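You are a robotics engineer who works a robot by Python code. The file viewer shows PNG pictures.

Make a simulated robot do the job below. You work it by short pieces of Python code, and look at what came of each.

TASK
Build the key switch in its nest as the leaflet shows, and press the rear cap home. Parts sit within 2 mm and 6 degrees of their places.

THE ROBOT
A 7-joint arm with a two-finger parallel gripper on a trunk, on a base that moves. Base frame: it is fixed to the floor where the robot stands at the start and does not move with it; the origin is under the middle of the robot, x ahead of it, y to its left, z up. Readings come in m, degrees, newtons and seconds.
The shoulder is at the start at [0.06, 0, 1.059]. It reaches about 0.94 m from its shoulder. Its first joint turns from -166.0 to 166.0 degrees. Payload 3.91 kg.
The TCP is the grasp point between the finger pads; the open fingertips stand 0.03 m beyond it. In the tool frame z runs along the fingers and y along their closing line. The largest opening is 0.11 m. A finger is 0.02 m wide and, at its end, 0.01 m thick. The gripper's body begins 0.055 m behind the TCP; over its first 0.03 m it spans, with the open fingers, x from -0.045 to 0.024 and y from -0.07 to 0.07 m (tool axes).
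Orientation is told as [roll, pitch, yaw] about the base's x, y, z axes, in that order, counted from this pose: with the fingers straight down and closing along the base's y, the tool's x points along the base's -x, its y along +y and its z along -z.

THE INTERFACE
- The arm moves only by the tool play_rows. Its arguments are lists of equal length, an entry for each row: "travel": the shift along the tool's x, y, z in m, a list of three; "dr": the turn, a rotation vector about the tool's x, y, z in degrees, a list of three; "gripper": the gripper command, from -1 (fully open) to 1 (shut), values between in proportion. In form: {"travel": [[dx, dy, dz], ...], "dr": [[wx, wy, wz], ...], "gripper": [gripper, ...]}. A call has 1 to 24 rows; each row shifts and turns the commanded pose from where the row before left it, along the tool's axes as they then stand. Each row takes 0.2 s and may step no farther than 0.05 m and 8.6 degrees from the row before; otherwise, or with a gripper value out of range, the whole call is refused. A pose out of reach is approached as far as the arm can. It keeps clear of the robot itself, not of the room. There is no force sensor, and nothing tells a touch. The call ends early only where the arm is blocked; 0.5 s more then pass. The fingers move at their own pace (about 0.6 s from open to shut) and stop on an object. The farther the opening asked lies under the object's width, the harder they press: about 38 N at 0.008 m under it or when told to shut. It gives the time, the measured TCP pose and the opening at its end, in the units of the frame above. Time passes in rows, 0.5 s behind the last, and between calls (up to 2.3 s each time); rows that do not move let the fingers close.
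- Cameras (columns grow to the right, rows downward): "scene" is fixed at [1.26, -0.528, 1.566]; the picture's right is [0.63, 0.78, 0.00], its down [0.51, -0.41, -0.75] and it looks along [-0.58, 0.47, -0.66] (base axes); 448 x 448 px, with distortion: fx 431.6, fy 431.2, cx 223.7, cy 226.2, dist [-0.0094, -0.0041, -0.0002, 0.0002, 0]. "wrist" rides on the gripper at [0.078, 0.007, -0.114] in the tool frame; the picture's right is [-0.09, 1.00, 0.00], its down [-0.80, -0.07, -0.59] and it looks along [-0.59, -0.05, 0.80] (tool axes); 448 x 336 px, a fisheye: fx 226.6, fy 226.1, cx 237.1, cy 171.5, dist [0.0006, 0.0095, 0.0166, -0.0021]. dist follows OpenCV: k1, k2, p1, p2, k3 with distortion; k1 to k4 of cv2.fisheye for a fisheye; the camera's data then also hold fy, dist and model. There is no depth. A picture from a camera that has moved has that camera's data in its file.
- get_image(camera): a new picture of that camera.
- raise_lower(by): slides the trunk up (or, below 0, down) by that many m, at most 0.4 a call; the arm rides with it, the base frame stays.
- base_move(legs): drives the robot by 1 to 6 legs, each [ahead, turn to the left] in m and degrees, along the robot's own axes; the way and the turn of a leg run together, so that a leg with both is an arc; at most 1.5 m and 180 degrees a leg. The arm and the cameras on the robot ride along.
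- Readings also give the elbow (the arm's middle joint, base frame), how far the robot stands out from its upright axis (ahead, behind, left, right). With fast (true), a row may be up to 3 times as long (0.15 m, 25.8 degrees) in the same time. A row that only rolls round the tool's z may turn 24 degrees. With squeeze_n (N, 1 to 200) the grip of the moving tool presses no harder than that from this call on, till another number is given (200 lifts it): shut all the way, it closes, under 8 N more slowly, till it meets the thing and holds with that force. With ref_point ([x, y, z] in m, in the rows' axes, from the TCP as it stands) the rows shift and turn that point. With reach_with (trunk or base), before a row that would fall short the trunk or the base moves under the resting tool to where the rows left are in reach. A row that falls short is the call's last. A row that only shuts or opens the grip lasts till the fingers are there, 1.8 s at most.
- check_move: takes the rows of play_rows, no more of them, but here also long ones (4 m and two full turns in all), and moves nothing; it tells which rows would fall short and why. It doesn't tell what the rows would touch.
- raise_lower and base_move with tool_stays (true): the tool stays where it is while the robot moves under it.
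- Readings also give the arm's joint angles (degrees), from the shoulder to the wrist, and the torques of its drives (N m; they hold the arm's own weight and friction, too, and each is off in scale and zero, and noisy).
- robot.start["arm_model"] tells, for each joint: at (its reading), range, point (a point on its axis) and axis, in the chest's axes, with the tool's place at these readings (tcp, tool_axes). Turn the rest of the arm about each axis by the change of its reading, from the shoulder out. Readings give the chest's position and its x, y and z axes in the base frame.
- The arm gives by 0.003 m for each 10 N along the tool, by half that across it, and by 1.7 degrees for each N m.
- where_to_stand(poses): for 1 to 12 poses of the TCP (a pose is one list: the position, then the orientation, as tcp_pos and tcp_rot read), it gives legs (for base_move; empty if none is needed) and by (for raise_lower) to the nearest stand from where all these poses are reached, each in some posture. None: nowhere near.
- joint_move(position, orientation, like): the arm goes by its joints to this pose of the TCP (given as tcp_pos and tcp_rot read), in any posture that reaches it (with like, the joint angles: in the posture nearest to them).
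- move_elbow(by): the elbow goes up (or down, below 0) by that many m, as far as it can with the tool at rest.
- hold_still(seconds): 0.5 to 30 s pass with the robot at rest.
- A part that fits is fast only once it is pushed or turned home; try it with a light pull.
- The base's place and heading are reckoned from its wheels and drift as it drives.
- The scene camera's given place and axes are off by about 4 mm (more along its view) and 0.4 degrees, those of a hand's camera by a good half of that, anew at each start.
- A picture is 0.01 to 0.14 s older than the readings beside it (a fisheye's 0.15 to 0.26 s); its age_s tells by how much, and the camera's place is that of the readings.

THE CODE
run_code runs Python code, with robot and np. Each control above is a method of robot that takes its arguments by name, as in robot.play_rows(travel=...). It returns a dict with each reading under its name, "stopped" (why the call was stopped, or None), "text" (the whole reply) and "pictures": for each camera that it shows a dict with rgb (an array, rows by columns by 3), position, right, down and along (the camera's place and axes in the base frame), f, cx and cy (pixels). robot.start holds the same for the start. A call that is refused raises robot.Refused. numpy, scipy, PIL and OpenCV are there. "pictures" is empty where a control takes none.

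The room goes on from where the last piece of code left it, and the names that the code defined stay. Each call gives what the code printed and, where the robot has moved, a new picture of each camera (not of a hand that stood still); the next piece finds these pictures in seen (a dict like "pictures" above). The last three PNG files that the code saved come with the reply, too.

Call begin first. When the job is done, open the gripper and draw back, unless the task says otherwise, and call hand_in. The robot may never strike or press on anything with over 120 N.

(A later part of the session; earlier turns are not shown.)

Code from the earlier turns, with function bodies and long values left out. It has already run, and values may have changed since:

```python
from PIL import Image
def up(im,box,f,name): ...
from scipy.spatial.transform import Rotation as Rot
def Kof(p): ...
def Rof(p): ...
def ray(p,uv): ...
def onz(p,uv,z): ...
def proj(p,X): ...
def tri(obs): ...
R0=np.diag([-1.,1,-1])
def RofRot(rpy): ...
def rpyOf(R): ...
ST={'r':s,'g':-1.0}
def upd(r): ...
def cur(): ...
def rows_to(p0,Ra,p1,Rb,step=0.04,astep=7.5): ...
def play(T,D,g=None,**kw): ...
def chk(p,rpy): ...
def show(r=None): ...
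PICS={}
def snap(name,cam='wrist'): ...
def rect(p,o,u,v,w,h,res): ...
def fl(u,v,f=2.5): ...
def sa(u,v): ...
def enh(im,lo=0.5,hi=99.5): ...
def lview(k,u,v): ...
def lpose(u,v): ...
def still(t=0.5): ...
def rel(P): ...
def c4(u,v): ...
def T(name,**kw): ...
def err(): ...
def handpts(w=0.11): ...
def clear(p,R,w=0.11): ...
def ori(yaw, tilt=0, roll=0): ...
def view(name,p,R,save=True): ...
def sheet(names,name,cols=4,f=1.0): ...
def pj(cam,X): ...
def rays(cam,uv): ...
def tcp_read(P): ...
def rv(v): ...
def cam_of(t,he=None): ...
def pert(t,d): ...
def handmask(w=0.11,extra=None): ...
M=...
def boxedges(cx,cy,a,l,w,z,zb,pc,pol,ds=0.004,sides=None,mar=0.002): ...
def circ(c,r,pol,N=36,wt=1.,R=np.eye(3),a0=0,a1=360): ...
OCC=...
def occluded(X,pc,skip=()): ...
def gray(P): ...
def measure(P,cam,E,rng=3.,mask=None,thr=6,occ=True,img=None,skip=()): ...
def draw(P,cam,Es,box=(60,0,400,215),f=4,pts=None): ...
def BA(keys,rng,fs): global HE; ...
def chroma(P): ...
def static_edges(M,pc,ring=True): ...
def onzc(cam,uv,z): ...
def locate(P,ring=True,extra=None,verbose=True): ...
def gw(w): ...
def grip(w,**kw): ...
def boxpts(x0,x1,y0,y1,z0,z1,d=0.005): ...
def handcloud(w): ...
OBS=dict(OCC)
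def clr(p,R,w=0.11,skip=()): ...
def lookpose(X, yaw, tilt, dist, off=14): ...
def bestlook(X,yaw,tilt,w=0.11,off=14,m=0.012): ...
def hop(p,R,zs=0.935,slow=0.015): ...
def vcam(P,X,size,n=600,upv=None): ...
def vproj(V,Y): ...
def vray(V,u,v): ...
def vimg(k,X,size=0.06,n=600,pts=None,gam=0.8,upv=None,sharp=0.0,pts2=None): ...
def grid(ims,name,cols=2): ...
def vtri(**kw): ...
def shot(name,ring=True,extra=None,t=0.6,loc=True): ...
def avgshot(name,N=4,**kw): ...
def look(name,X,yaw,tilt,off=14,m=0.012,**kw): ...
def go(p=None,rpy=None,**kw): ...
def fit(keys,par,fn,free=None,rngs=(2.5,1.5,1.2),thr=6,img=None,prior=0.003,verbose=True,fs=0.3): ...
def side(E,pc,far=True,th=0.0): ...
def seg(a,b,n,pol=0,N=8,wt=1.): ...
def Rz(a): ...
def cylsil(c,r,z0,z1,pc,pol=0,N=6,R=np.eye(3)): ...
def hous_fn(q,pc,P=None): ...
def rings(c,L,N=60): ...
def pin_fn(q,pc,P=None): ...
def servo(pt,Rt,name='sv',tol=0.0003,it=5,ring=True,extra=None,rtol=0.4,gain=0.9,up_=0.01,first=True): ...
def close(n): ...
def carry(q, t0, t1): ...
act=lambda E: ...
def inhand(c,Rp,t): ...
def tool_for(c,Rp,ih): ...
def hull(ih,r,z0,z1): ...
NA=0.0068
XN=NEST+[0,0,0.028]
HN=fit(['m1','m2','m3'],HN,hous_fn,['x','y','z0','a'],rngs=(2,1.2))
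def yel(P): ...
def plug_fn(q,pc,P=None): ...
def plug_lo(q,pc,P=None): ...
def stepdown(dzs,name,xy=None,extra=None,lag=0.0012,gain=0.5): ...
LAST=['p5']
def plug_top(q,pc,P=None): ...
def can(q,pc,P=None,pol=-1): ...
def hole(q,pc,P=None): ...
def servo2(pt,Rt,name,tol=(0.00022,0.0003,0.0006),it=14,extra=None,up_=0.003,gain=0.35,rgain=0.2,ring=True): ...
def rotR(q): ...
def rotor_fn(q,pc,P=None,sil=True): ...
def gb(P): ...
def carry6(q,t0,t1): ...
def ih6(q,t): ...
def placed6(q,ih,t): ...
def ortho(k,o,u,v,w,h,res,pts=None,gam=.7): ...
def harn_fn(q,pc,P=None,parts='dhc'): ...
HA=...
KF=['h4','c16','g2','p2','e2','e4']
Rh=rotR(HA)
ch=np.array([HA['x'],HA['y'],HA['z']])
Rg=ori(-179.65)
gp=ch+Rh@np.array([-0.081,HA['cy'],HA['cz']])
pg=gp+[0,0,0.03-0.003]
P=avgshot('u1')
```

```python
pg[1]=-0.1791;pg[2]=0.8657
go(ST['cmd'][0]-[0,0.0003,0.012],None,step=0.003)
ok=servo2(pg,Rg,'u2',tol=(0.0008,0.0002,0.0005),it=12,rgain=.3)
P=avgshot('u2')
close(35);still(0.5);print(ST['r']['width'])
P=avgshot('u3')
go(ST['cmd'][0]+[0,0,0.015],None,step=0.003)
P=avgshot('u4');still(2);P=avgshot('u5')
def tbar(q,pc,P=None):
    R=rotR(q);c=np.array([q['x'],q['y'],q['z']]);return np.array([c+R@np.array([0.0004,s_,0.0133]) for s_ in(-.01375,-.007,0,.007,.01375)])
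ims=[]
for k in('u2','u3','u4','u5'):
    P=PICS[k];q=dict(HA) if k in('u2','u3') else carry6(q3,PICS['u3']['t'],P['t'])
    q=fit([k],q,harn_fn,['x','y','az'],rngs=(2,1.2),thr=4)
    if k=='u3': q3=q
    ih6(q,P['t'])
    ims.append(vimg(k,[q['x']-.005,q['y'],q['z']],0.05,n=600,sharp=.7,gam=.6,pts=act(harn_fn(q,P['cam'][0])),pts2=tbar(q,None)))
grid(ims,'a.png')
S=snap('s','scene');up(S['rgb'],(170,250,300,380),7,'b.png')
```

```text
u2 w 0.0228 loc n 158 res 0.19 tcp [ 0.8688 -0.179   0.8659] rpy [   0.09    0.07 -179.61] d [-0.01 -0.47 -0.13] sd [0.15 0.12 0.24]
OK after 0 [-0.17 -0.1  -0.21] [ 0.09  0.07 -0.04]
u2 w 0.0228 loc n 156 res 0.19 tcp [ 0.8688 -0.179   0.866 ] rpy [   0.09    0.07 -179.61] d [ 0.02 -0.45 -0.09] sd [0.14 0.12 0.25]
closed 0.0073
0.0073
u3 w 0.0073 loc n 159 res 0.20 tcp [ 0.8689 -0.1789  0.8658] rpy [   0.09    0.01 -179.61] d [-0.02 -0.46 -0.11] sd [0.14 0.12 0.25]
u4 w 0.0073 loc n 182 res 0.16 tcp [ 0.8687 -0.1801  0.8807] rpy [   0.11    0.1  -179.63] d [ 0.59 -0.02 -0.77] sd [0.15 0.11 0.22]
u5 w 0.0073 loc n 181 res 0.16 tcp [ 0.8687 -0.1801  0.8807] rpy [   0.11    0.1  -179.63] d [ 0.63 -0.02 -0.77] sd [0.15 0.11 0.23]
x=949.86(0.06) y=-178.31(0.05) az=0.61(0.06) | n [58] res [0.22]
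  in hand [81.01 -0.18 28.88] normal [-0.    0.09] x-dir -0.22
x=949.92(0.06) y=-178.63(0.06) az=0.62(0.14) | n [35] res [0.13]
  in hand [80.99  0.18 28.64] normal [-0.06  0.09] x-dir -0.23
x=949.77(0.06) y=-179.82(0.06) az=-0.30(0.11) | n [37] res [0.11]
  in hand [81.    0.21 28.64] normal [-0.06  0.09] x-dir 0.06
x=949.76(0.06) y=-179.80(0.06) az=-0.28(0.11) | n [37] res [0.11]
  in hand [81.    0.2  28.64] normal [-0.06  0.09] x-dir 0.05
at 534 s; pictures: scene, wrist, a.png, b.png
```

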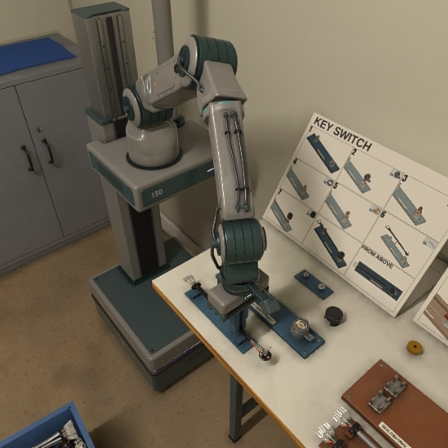

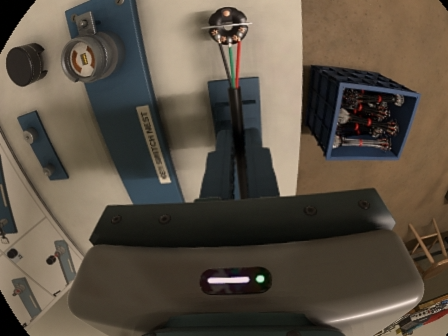

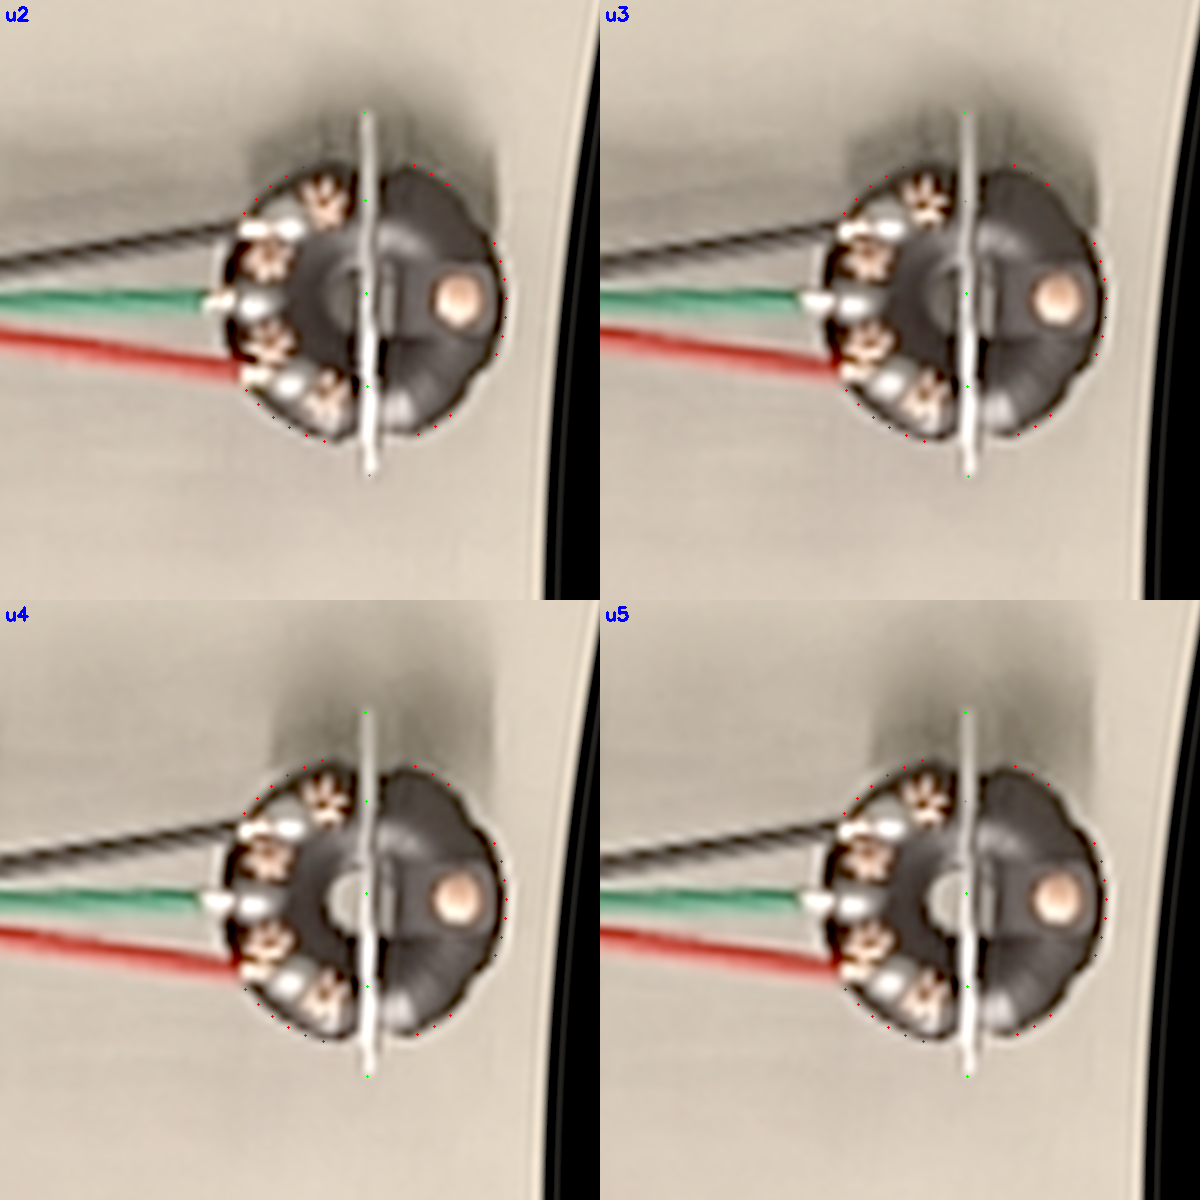

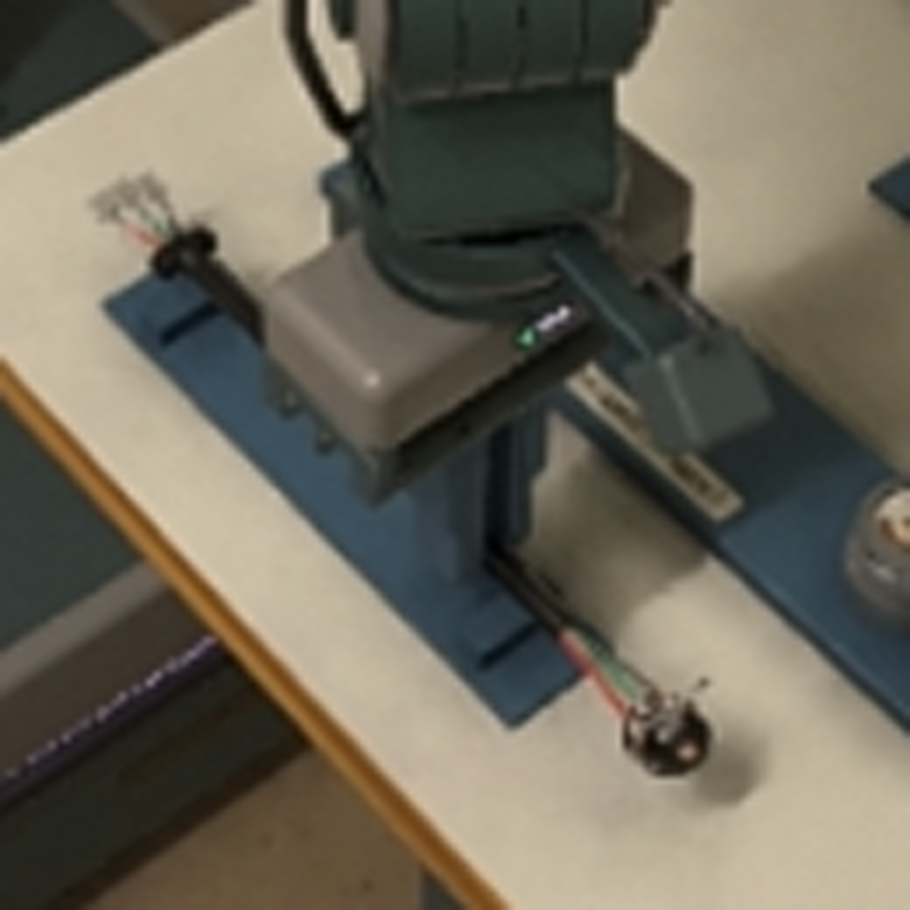

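```python
IHh=(np.array([0.0810,0.0002,0.02864]),np.diag([1.,-1,-1]))
NC=np.array([0.9484,-0.0832])
pt,Rt=tool_for([NC[0],NC[1],0.878],Rz(NA),IHh);print(pt,rpyOf(Rt))
ex=hull((IHh[0],np.eye(3)),0.014,-0.002,0.003);ex=np.vstack([ex,[[0,.005,.027],[0,-.005,.027]]])
go([0.8686,-0.179,0.925],Rt,step=0.01);go([pt[0],pt[1],0.925],Rt,step=0.012);go(pt,Rt,step=0.004);show()
def servo3(ih,c,Rp,name,tol=(0.0003,0.0003,0.0006),it=10,extra=None,up_=0.003,gain=0.4,rgain=0.35,rtol=0.45):
    # like servo2, but the error is taken at the held part's point
    P=shot(name,True,extra)
    for i in range(it+1):
        p,R=P['t'];e=np.array(c)-(p+R@ih[0]);er=Rot.from_matrix(Rp@(R@ih[1]).T).as_rotvec()
        print('   ',(e*1e3).round(2),np.degrees(er).round(2))
        if (np.abs(e)<np.array(tol)).all() and np.degrees(np.abs(er)).max()<rtol: LAST[0]=name;return True
        if i==it: break
        pc,Rc=ST['cmd'];cc=pc+Rc@ih[0]+np.where(np.abs(e)>0.0009,0.7,gain)*e;Rc=rv(er*rgain)@Rc;pc=cc-Rc@ih[0]
        go(pc+[0,0,up_],Rc,step=0.01);go(pc,Rc,step=0.003)
        still(0.5);P=snap(name);P['cmd']=ST['cmd'];P['w']=ST['r']['width'];P['tq']=ST['r']['joint torques'];locate(P,True,extra,verbose=False)
    LAST[0]=name;return False
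ok=servo3(IHh,[NC[0],NC[1],0.878],Rz(NA),'u6',extra=ex,it=8,tol=(.0004,.0004,.0008))
P=avgshot('u6',extra=ex);q=placed6(HA,IHh,P['t'])
grid([vimg('u6',[0.948,-0.0833,0.87],0.06,n=800,sharp=.7,gam=.6,pts=act(harn_fn(q,P['cam'][0])),pts2=act(hous_fn(HN,P['cam'][0])))],'a.png',1)
S=snap('s','scene');up(S['rgb'],(200,225,330,355),7,'b.png')
```

```text
[ 0.8674 -0.0836  0.9066] [   0.        0.     -179.6104]
t 539.3 pos [0.8683, -0.0834, 0.9085] rot [0.1, 0.0, -179.6] w 0.0073 q [-6.2, 47.1, -22.7, 83.3, 20.3, 53.6, 157.7] tq [-0.35, -21.1, -1.95, -6.83, -0.05, 0.05, -0.07]
u6 w 0.0073 loc n 123 res 0.18 tcp [ 0.8667 -0.0834  0.9087] rpy [   0.17    0.03 -179.65] d [0.09 0.46 0.09] sd [0.18 0.12 0.2 ]
    [ 0.63  0.01 -2.15] [0.17 0.03 0.04]
    [-0.53  0.34 -0.59] [ 0.18  0.06 -0.  ]
    [ 0.09 -0.08 -0.94] [0.15 0.07 0.06]
    [ 0.73 -1.13 -0.42] [0.16 0.02 0.03]
    [ 0.76  0.97 -0.22] [0.18 0.04 0.05]
    [-0.29 -0.03  0.19] [-0.48  0.05  0.09]
    [-0.27 -0.14 -0.51] [-0.09  0.11 -0.23]
u6 w 0.0073 loc n 120 res 0.14 tcp [ 0.8677 -0.0838  0.907 ] rpy [  -0.09    0.11 -179.39] d [-0.36 -0.9   0.81] sd [0.17 0.12 0.19]
at 551 s; pictures: scene, wrist, a.png, b.png
```

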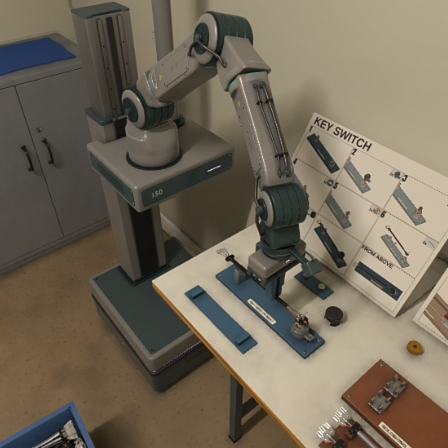

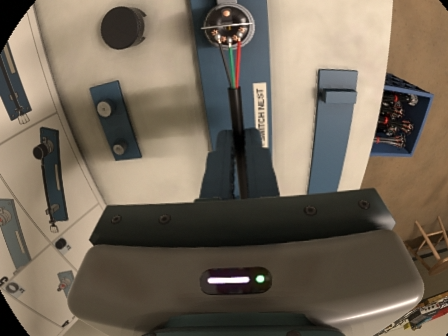

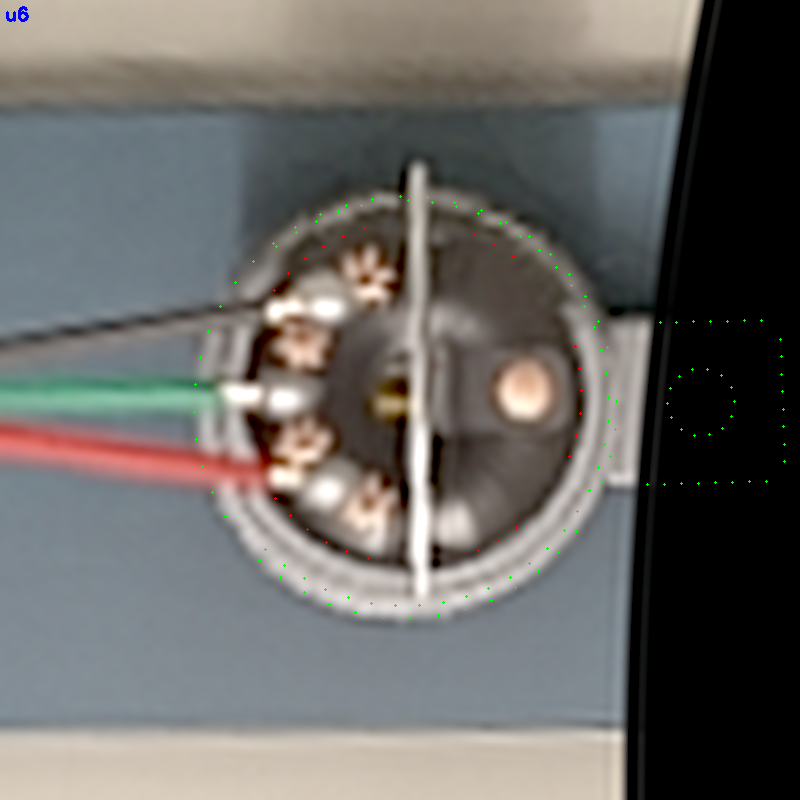

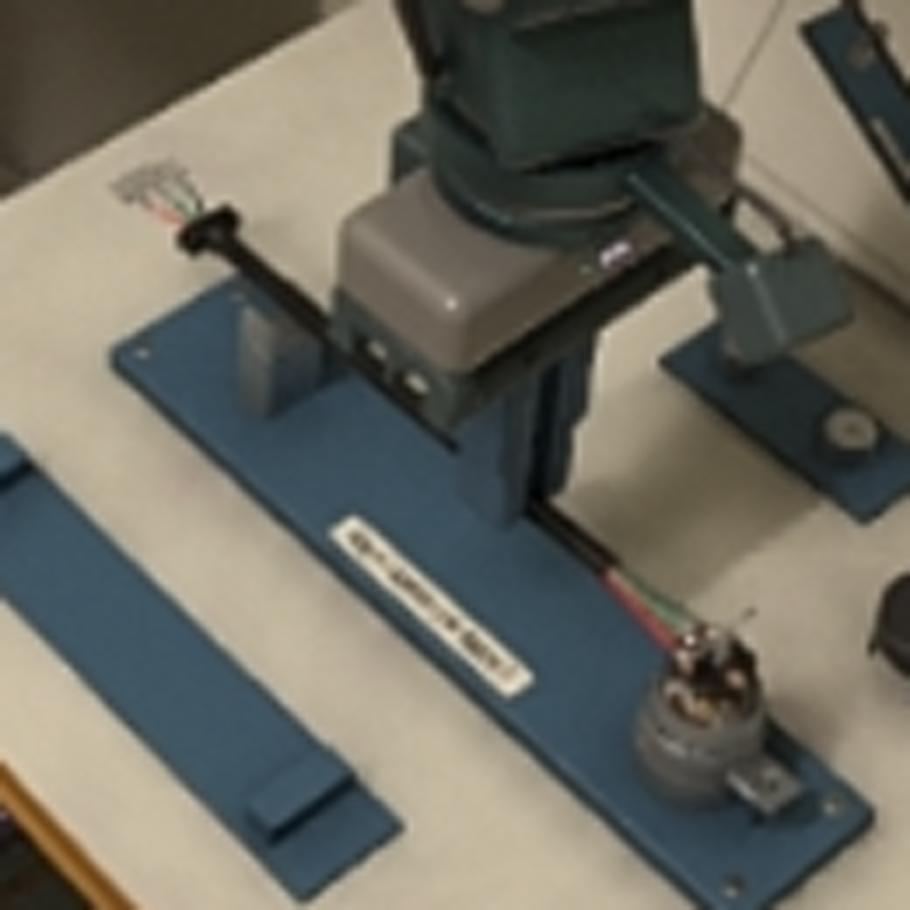

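```python
def stepdown3(ih,c,dzs,name,extra=None,lag=0.0015,gain=0.5):
    P=PICS[LAST[0]];off0=P['t'][0][2]-ST['cmd'][0][2]
    for i,dz in enumerate(dzs):
        e=np.zeros(3);e[:2]=gain*(np.array(c[:2])-(P['t'][0]+P['t'][1]@ih[0])[:2])
        go(ST['cmd'][0]+e-[0,0,dz],None,step=0.002)
        still(0.6);P=snap(name+str(i));P['cmd']=ST['cmd'];P['w']=ST['r']['width'];P['tq']=ST['r']['joint torques'];locate(P,True,extra,verbose=False)
        off=P['t'][0][2]-ST['cmd'][0][2]
        print(name+str(i),'part',P['t'][0]+P['t'][1]@ih[0],'tcp z %.4f'%P['t'][0][2],'rpy',rpyOf(P['t'][1]).round(2),'lag %.2f'%((off-off0)*1e3),'tq',P['tq']);LAST[0]=name+str(i)
        if off-off0>lag: break
    return P
P=stepdown3(IHh,NC,[0.008,0.002,0.002,0.0015,0.0012,0.001,0.001],'u7',extra=ex)
q=placed6(HA,IHh,P['t'])
grid([vimg(LAST[0],[0.948,-0.0833,0.865],0.06,n=800,sharp=.7,gam=.6,pts=act(harn_fn(q,P['cam'][0])),pts2=act(hous_fn(HN,P['cam'][0])))],'a.png',1)
S=snap('s','scene');up(S['rgb'],(200,225,330,355),7,'b.png')
```

```text
u70 part [ 0.9491 -0.0829  0.8695] tcp z 0.8980 rpy [  -0.11    0.09 -179.38] lag -0.95 tq [-0.49, -21.96, -1.89, -6.81, -0.06, -0.04, -0.04]
u71 part [ 0.9483 -0.0825  0.8681] tcp z 0.8966 rpy [  -0.05    0.08 -179.39] lag -0.37 tq [-0.24, -21.89, -1.84, -6.91, 0.01, -0.03, -0.05]
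u72 part [ 0.9484 -0.084   0.8663] tcp z 0.8949 rpy [  -0.14    0.07 -179.55] lag -0.10 tq [-0.01, -21.87, -2.71, -6.38, -0.25, -0.19, -0.1]
u73 part [ 0.9476 -0.0834  0.8642] tcp z 0.8927 rpy [  -0.08    0.11 -179.41] lag -0.78 tq [-0.62, -21.64, -1.99, -6.94, -0.04, 0.0, 0.0]
u74 part [ 0.9477 -0.0832  0.8633] tcp z 0.8919 rpy [  -0.07    0.06 -179.42] lag -0.39 tq [-0.76, -21.08, -1.93, -6.28, -0.02, -0.03, -0.03]
u75 part [ 0.9486 -0.083   0.8633] tcp z 0.8919 rpy [  -0.05    0.05 -179.43] lag 0.57 tq [-0.43, -19.9, -1.73, -5.76, -0.05, 0.01, -0.02]
u76 part [ 0.9486 -0.083   0.8633] tcp z 0.8918 rpy [  -0.05    0.05 -179.44] lag 1.54 tq [-0.43, -19.34, -1.51, -5.58, -0.06, -0.13, -0.07]
at 560 s; pictures: scene, wrist, a.png, b.png
```

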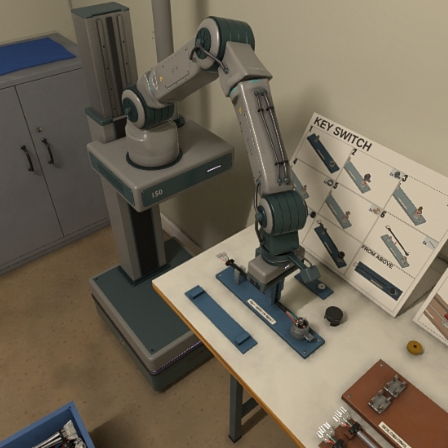

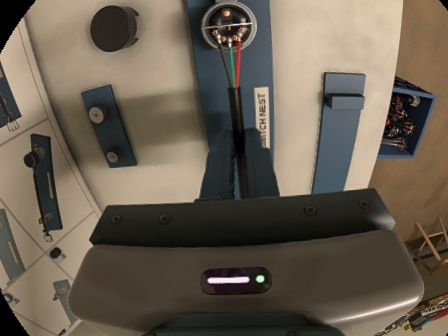

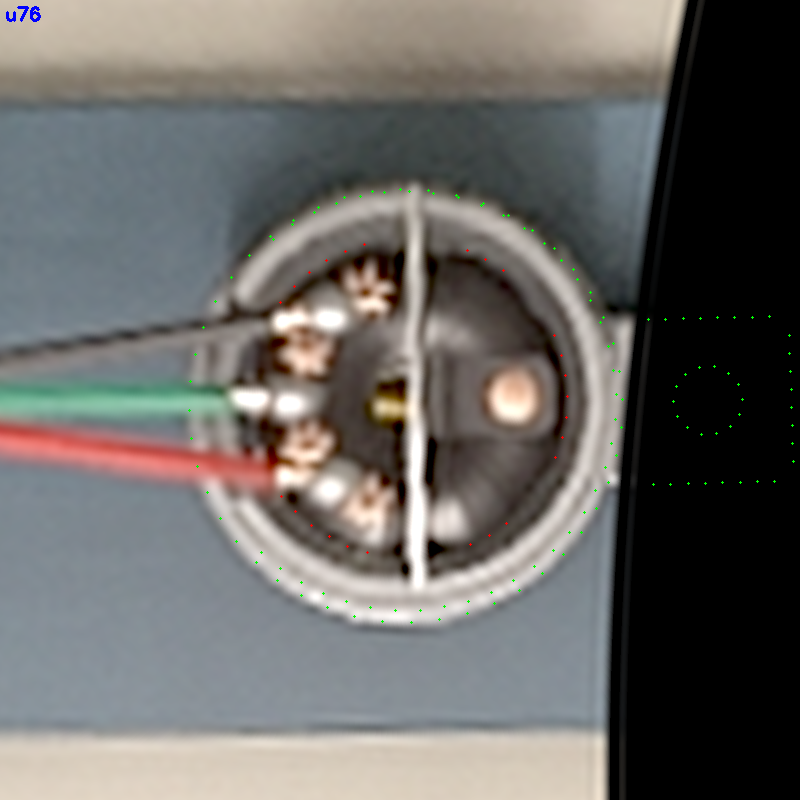

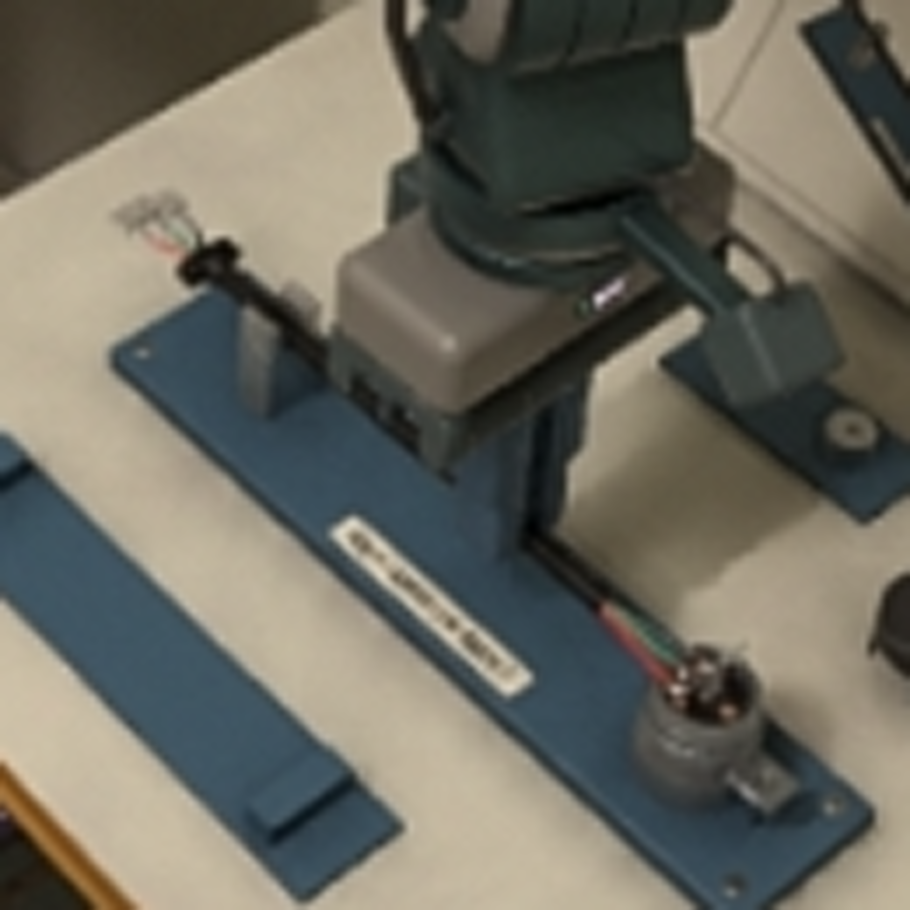

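```python
go(ST['cmd'][0]+[0,0,0.0012],None,step=0.002)
P=shot('u8',extra=ex)
grip(0.016);grip(0.025)
P=avgshot('u9')
go(ST['cmd'][0]+[0,0,0.045],None,step=0.008)
OBS['hous']=OCC['hous']=(0.948,-0.0833,0.018,0.843,0.879)
for i,x in enumerate(np.arange(0.70,0.94,0.012)): OBS['lead%d'%i]=(x,-0.084,0.012 if x>.75 else .018,0.86,0.872)
go([0.87,-0.06,0.945],ori(-110));go([0.88,-0.05,0.945],ori(-20));grip(0.11);go([0.9,-0.04,0.945],ori(60))
look('v1',XN+[0,0,.008],90,42);look('v2',XN+[0,0,.006],60,0,off=2);look('v3',[0.765,-0.084,0.865],90,30);look('v4',XN+[0,0,.006],20,30)
HB=dict(HA,x=NC[0],y=NC[1],z=0.8633,R0=Rz(NA),ax=0.,ay=0.,az=0.)
HB=fit(['v1','v2','v3','v4','u9'],HB,lambda q,pc,P:harn_fn(q,pc,P,'c'),['y','z','az','ay'],rngs=(2,1.2),thr=4)
grid([vimg(k,X,0.055,n=700,sharp=.7,gam=.6,pts=act(harn_fn(HB,PICS[k]['cam'][0])),pts2=tbar(HB,None)) for k,X in(('v1',[0.945,-0.0833,0.862]),('v2',[0.945,-0.0833,0.862]),('v3',[0.765,-0.084,0.862]),('v4',[0.945,-0.0833,0.862]))],'a.png',2)
```

```text
u8 w 0.0073 loc n 120 res 0.13 tcp [ 0.8675 -0.0837  0.8918] rpy [  -0.05    0.06 -179.44] d [-0.05 -0.47 -0.31] sd [0.17 0.1  0.18]
width 0.0154
width 0.0247
u9 w 0.0247 loc n 113 res 0.13 tcp [ 0.8677 -0.0837  0.8905] rpy [  -0.11    0.04 -179.41] d [ 0.06 -0.02  0.41] sd [0.16 0.1  0.18]
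width 0.1098
v1 w 0.1098 loc n 83 res 0.09 tcp [ 0.9539 -0.0196  0.8872] rpy [ -0.31 -41.61  90.14] d [-0.01  1.02  0.83] sd [0.13 0.22 0.14]
v2 w 0.1098 loc n 105 res 0.08 tcp [ 0.9909 -0.0203  0.8838] rpy [-0.24 -0.02 60.03] d [-0.68  0.89  0.24] sd [0.13 0.09 0.17]
v3 w 0.1098 loc n 94 res 0.13 tcp [ 0.7707 -0.0195  0.871 ] rpy [ -0.21 -29.76  90.09] d [ 0.66 -0.02  0.01] sd [0.12 0.11 0.13]
v4 w 0.1098 loc n 77 res 0.22 tcp [ 0.9984 -0.0711  0.8855] rpy [ -0.14 -30.19  20.33] d [-0.52 -0.41  0.76] sd [0.17 0.11 0.19]
y=-83.08(0.14) z=862.71(0.19) az=0.20(0.10) ay=0.01(0.11) | n [22, 0, 70, 1, 34] res [1.02, None, 0.17, 0.58, 0.16]
at 593 s; pictures: scene, wrist, a.png
```

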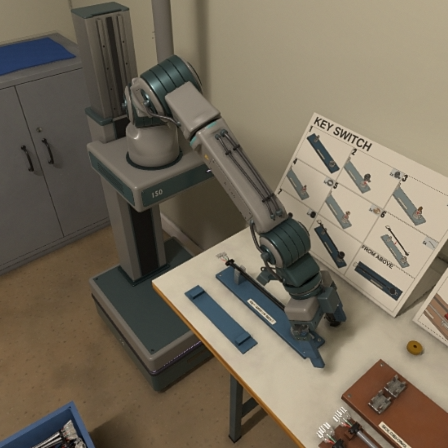

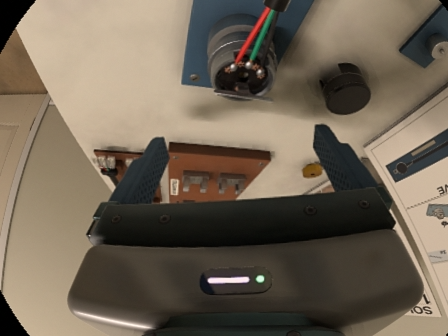

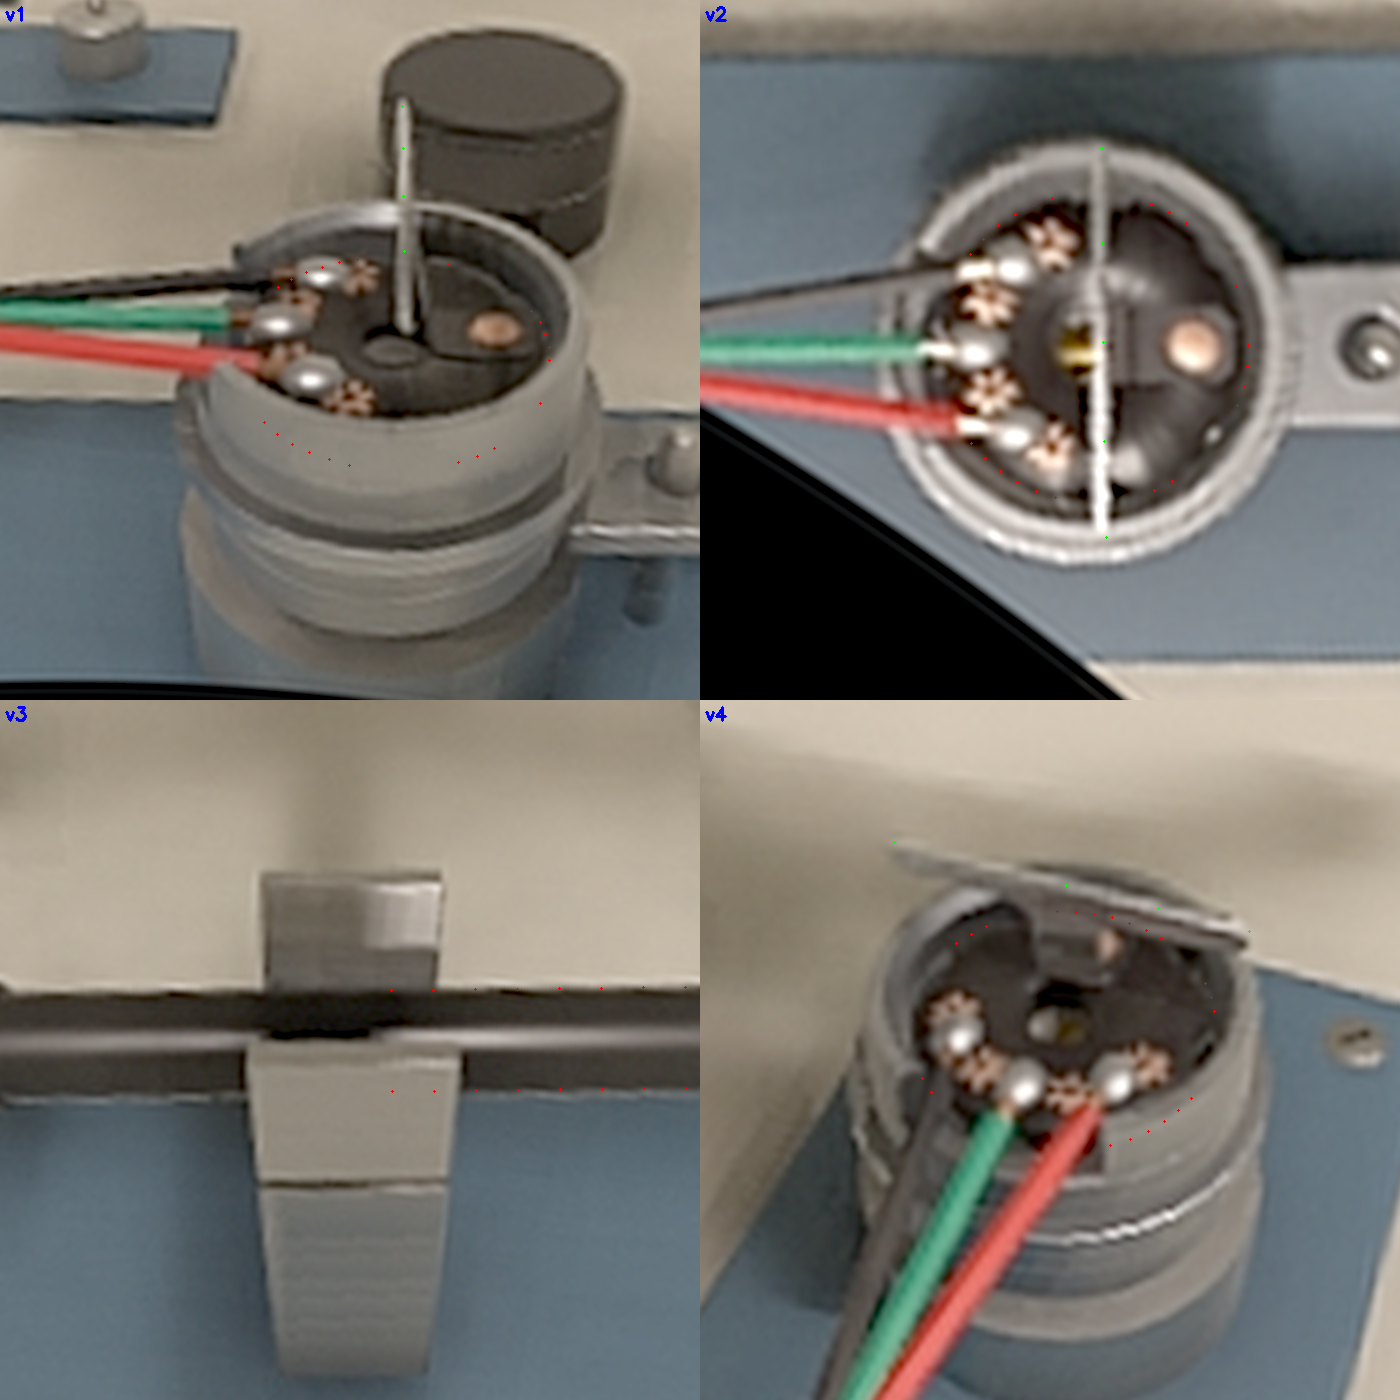

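```python
KC=['k1','k2','r4','v2','v4','k3']
def can2(q,pc,P=None):
    c=np.array([q['x'],q['y'],q['z0']]);Z=np.array([0,0,1.])
    B=side(circ(c+Z*.0002,q['r']-.0001,1,48,R=Rz(q['a'])),pc,False,-0.1);an=np.linspace(0,360,48,endpoint=False);B[(an<42)|(an>318),10]=0
    return np.vstack([cylsil(c,q['r'],0.011,q['h']-.002,pc,1,8),B,side(circ(c+Z*(q['h']-.0008),q['r']-.0005,1,48),pc,True,0)])
CP=fit(KC+['r5','a1','q9','u6','m3'],dict(x=0.9635,y=0.005,z0=0.8207,r=0.018,h=0.022,a=np.radians(-100)),can2,['x','y','r','h'],rngs=(3,2,1.2))
grid([vimg(k,[CP['x'],CP['y'],0.831],0.05,n=600,sharp=.7,gam=.5,pts=act(can2(CP,PICS[k]['cam'][0]))) for k in KC],'a.png',3)
```

```text
x=963.55(0.02) y=4.52(0.03) r=18.00(0.02) h=22.85(0.04) | n [52, 47, 54, 41, 50, 44, 61, 34, 45, 49, 45] res [0.24, 0.25, 0.27, 0.16, 0.32, 0.43, 0.29, 0.24, 0.24, 0.18, 0.18]
at 593 s; pictures: a.png
```

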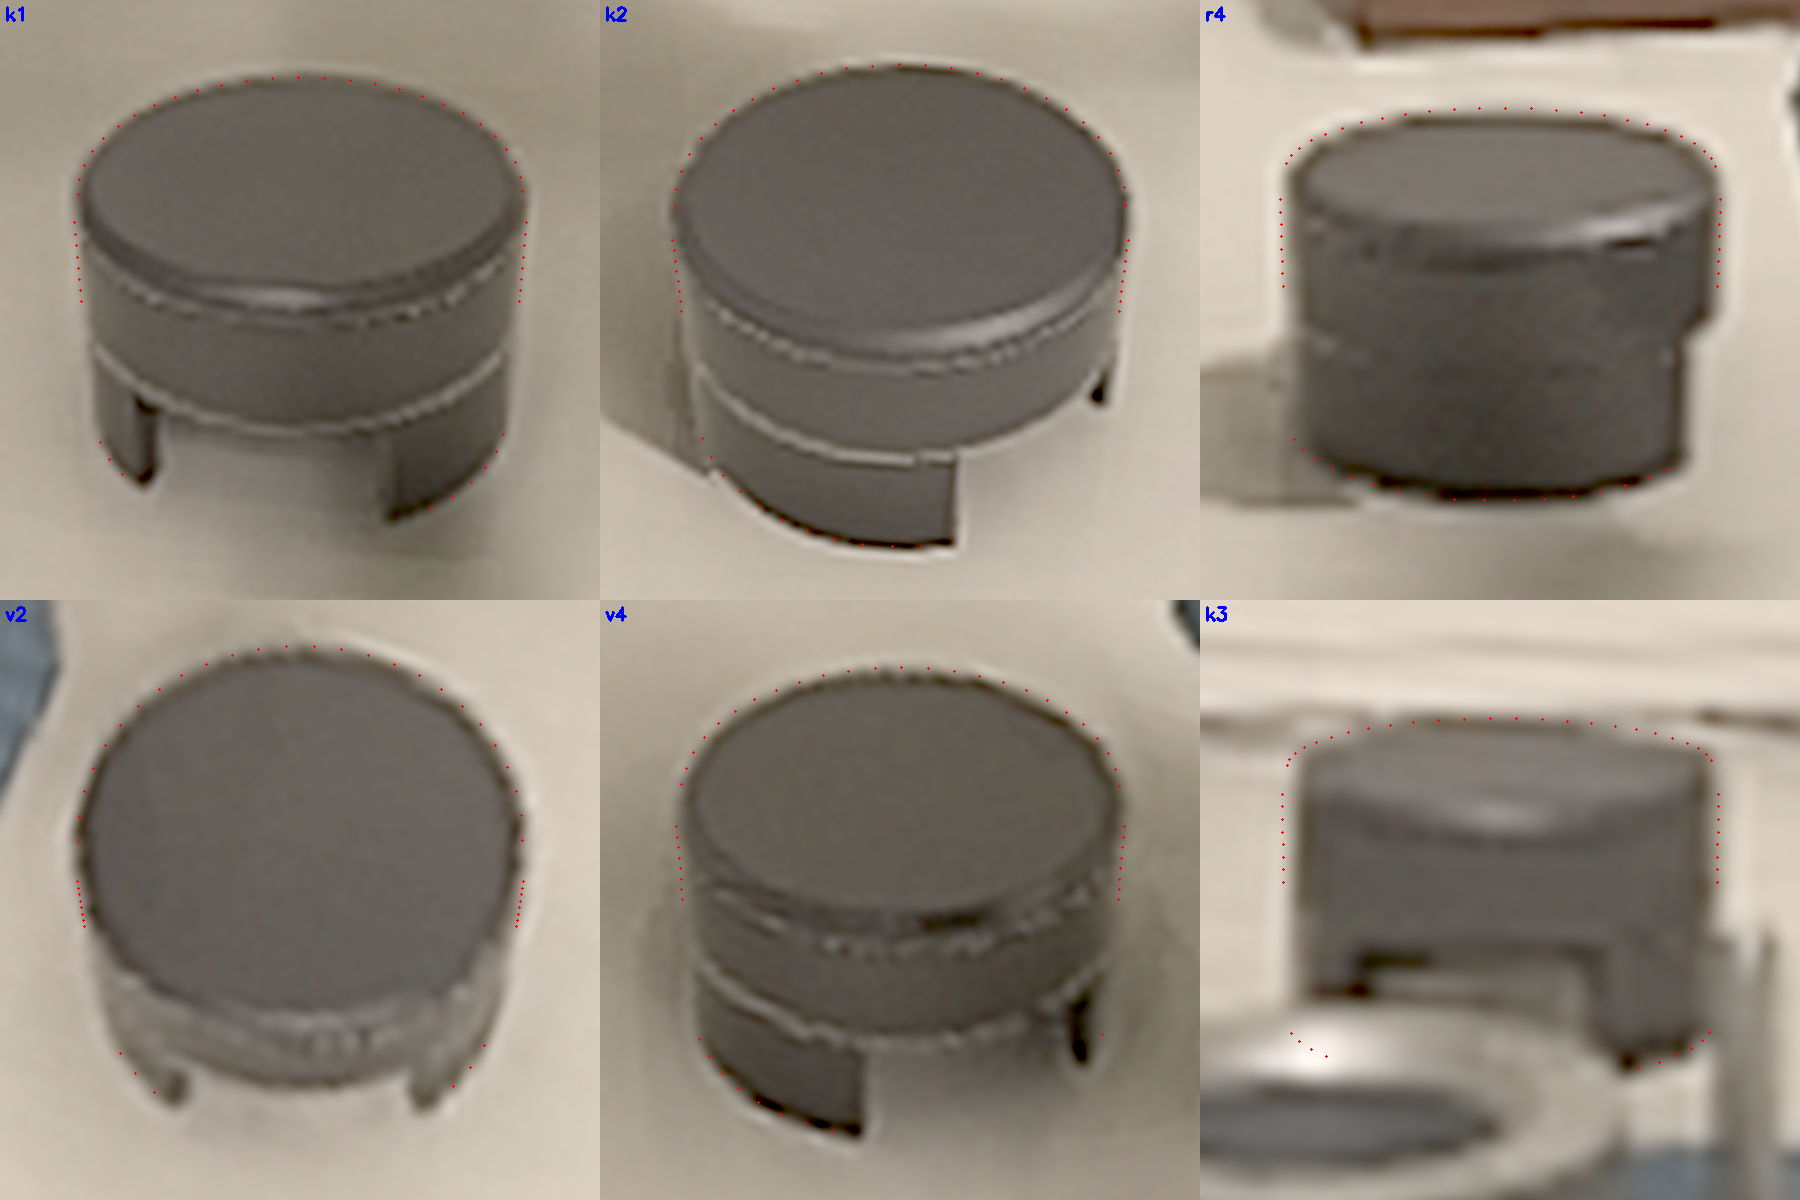

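```python
cA=vtri(k1=(146,490),k2=(355,548),v2=(177,510),v4=(264,540))
cB=vtri(k1=(389,523),k2=(503,405),v2=(421,514),v4=(486,465),k3=(420,473))
cT=vtri(k1=(140,393),k2=(357,452),v4=(265,445))
cc=np.array([CP['x'],CP['y']])
aA=np.degrees(np.arctan2(*(cA[:2]-cc)[::-1]));aB=np.degrees(np.arctan2(*(cB[:2]-cc)[::-1]));print(aA,aB,(aA+aB)/2,np.linalg.norm(cA[:2]-cc),np.linalg.norm(cB[:2]-cc),np.degrees(np.arctan2(*(cB-cA)[[1,0]]))-90)
CP['a']=np.radians((aA+aB)/2)
```

```text
[ 0.9507 -0.0077  0.8204] [array([-4.,  4.]), array([-2., -5.]), array([1., 1.]), array([-0., -1.])]
[ 0.9709 -0.0118  0.8206] [array([7., 2.]), array([ 1., -3.]), array([ 3., -3.]), array([ 3., -3.]), array([-17.,   5.])]
[ 0.951  -0.0075  0.8306] [array([-0.,  1.]), array([0., 2.]), array([ 0., -2.])]
-136.60095149984303 -65.62054003916298 -101.11074576950301 0.017723157575721817 0.017878475420268748 -101.46130199899791
at 593 s; pictures: none, as the robot has not moved
```

```python
CP['a']=np.radians(-101.25)
Rg=ori(78.75);pg=np.array([CP['x'],CP['y'],0.8207+0.009+0.03])
p,R=ST['cmd'];go([p[0],p[1],0.94],R,step=0.02);go([0.95,-0.01,0.94],Rg);grip(0.05);still(.5)
r=upd(robot.move_elbow(by=0.03));show()
print(clr(pg,Rg,0.05,skip=('cap',)))
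hop(pg+[0,0,0.02],Rg)
servo2(pg+[0,0,0.02],Rg,'w1',tol=(0.0007,0.0007,0.001),it=3,rgain=.5)
P=avgshot('w1');Q=fit(['w1'],CP,can2,['x','y'],rngs=(2,1.2))
assert abs(Q['x']-CP['x'])<.001 and abs(Q['y']-CP['y'])<.001
go(ST['cmd'][0]-[0,0,0.02],None,step=0.004)
servo2(pg,Rg,'w2',tol=(0.0003,0.0005,0.0008),it=8,rgain=.3)
close(38)
P=avgshot('w3')
OCC.pop('cap');OBS.pop('cap')
go(ST['cmd'][0]+[0,0,0.02],None,step=0.004)
P=avgshot('w4')
def capfn(q,pc,P=None):
    c=np.array([q['x'],q['y'],q['z0']]);Z=np.array([0,0,1.]);E=[can2(q,pc)[16:]]
    an=np.linspace(0,360,48,endpoint=False);d=np.abs(((an-np.degrees(q['a']))+180)%360-180);E[0][48:][d<140,10]=0
    an2=np.abs((an+180)%360-180);E[0][:48][an2>55,10]=0
    E.append(circ(c+Z*.0099,q['r']-.0001,1,14,R=Rz(q['a']),a0=-26,a1=30))
    return np.vstack(E)
def notch(q):
    c=np.array([q['x'],q['y'],q['z0']]);return np.array([c+[0.0178*np.cos(q['a']+s_*np.radians(35.5)),0.0178*np.sin(q['a']+s_*np.radians(35.5)),z] for s_ in(-1,1) for z in(0,.0033,.0066,.01)])
ims=[]
for k in('w3','w4'):
    P=PICS[k];P['mask']=np.zeros((336,448),np.uint8);q=carry(CP,PICS['w3']['t'],P['t']);q=fit([k],q,capfn,['x','y'],rngs=(2,1.2));print(inhand([q['x'],q['y'],q['z0']],np.eye(3),P['t'])[0])
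    ims.append(vimg(k,[q['x'],q['y'],q['z0']+.012],0.06,n=700,sharp=.7,gam=.5,pts=act(capfn(q,P['cam'][0])),pts2=notch(q)))
grid(ims,'a.png')
```

```text
width 0.0505
t 598.9 pos [0.9497, -0.0095, 0.942] rot [-0.2, 0.3, 79.0] w 0.0505 q [11.7, 56.9, 24.0, 57.8, -21.8, 69.2, -69.0] tq [-0.84, -23.87, 3.67, -7.87, -0.14, 0.08, -0.03]
[('table', 0.0087), ('peg2', 0.0326), ('plate', 0.041)]
w1 w 0.0505 loc n 104 res 0.26 tcp [0.9638 0.0041 0.8798] rpy [-0.14  0.28 78.94] d [-0.67 -0.86  0.21] sd [0.14 0.12 0.21]
OK after 0 [-0.25  0.39 -0.08] [ 0.3   0.08 -0.19]
w1 w 0.0505 loc n 104 res 0.25 tcp [0.9638 0.0042 0.8798] rpy [-0.14  0.28 78.95] d [-0.66 -0.81  0.23] sd [0.14 0.11 0.21]
x=963.66(0.06) y=3.55(0.08) | n [48] res [0.16]
w2 w 0.0505 loc n 99 res 0.19 tcp [0.9641 0.0045 0.8612] rpy [-0.13  0.24 78.85] d [-0.44 -0.22 -0.23] sd [0.13 0.1  0.18]
OK after 4 [-0.17 -0.27 -0.79] [-0.12  0.01  0.14]
closed 0.0352
w3 w 0.0352 loc n 101 res 0.21 tcp [0.9637 0.0049 0.8607] rpy [ 0.04 -0.12 78.64] d [ 0.21 -0.9   0.17] sd [0.15 0.12 0.21]
w4 w 0.0352 loc n 109 res 0.25 tcp [0.9635 0.0041 0.8796] rpy [ 0.03 -0.09 78.63] d [-0.02 -0.74 -0.35] sd [0.14 0.11 0.21]
x=963.70(0.19) y=4.35(0.08) | n [28] res [0.26]
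[ 0.0006 -0.0001  0.04  ]
x=963.38(0.19) y=3.55(0.08) | n [28] res [0.3]
[0.0006 0.     0.04  ]
at 615 s; pictures: scene, wrist, a.png
```

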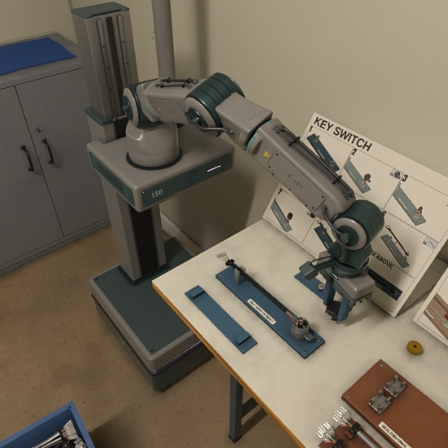

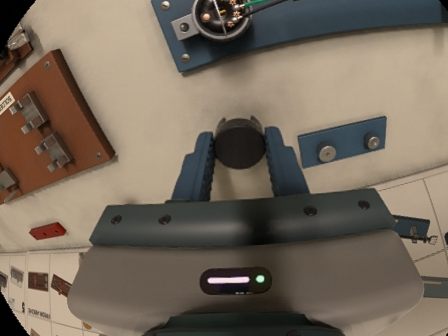

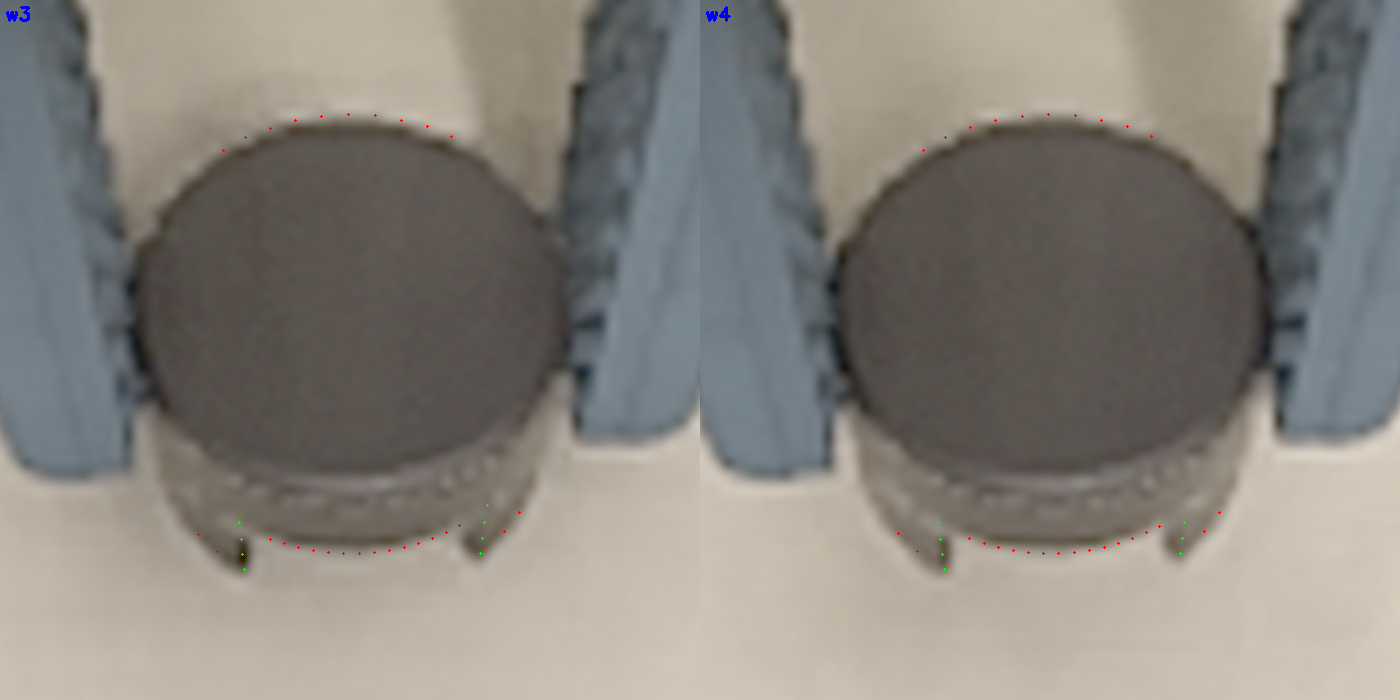

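```python
IC=(np.array([0.00045,0.0,0.0402]),R0.T.copy())
NC2=np.array([0.9483,-0.0833])
pt,Rt=tool_for([NC2[0],NC2[1],0.882],Rz(NA),IC);print(pt,rpyOf(Rt))
ex=hull(IC,0.019,0,0.023)
go([0.9635,0.004,0.94],None,step=0.012);go([0.95,-0.04,0.94],Rt,step=0.012);go([pt[0],pt[1],0.94],Rt,step=0.012)
r=upd(robot.move_elbow(by=0.03));show()
go(pt,Rt,step=0.004)
ok=servo3(IC,[NC2[0],NC2[1],0.882],Rz(NA),'x1',extra=ex,it=6,tol=(.0005,.0005,.001))
go(ST['cmd'][0]-[0,0,0.013],None,step=0.003)
ok=servo3(IC,[NC2[0],NC2[1],0.869],Rz(NA),'x2',extra=ex,it=14,tol=(.00025,.00025,.0008),gain=0.35)
P=avgshot('x2',extra=ex);X=P['t'][0]+P['t'][1]@IC[0];q=dict(CP,x=X[0],y=X[1],z0=X[2],a=np.pi+NA)
grid([vimg('x2',[0.945,-0.0833,0.868],0.07,n=800,sharp=.7,gam=.55,pts=np.vstack([act(capfn(q,P['cam'][0]))[:,:3],notch(q)]),pts2=np.vstack([act(hous_fn(HN,P['cam'][0])),circ([M['rx'],M['ry'],M['rz']],M['ro'],0)]))],'a.png',1)
S=snap('s','scene');up(S['rgb'],(260,275,340,355),9,'b.png')
```

```text
[ 0.9487 -0.0833  0.9222] [0.     0.     0.3896]
t 621.2 pos [0.9505, -0.0824, 0.9408] rot [-0.1, -0.2, 0.3] w 0.0352 q [10.5, 56.1, 7.5, 55.8, -6.8, 68.3, -4.1] tq [-0.78, -24.57, 1.91, -7.81, -0.04, 0.02, -0.01]
x1 w 0.0352 loc n 136 res 0.12 tcp [ 0.9488 -0.0828  0.9235] rpy [-0.09 -0.12  0.31] d [-0.56  0.15  0.64] sd [0.15 0.13 0.19]
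    [-0.09 -0.46 -1.25] [0.09 0.12 0.08]
    [-0.92 -0.32 -0.97] [0.05 0.15 0.08]
    [ 0.23 -0.45 -0.19] [0.07 0.17 0.07]
x2 w 0.0352 loc n 129 res 0.10 tcp [ 0.9498 -0.0832  0.9092] rpy [-0.11 -0.12  0.29] d [ 0.02 -0.36  0.38] sd [0.14 0.11 0.18]
    [-1.11 -0.03  0.02] [0.11 0.12 0.1 ]
    [ 0.15  0.02 -0.22] [0.11 0.15 0.08]
x2 w 0.0352 loc n 129 res 0.13 tcp [ 0.9485 -0.0832  0.9095] rpy [-0.11 -0.16  0.31] d [0.64 0.1  0.01] sd [0.15 0.11 0.18]
at 631 s; pictures: scene, wrist, a.png, b.png
```

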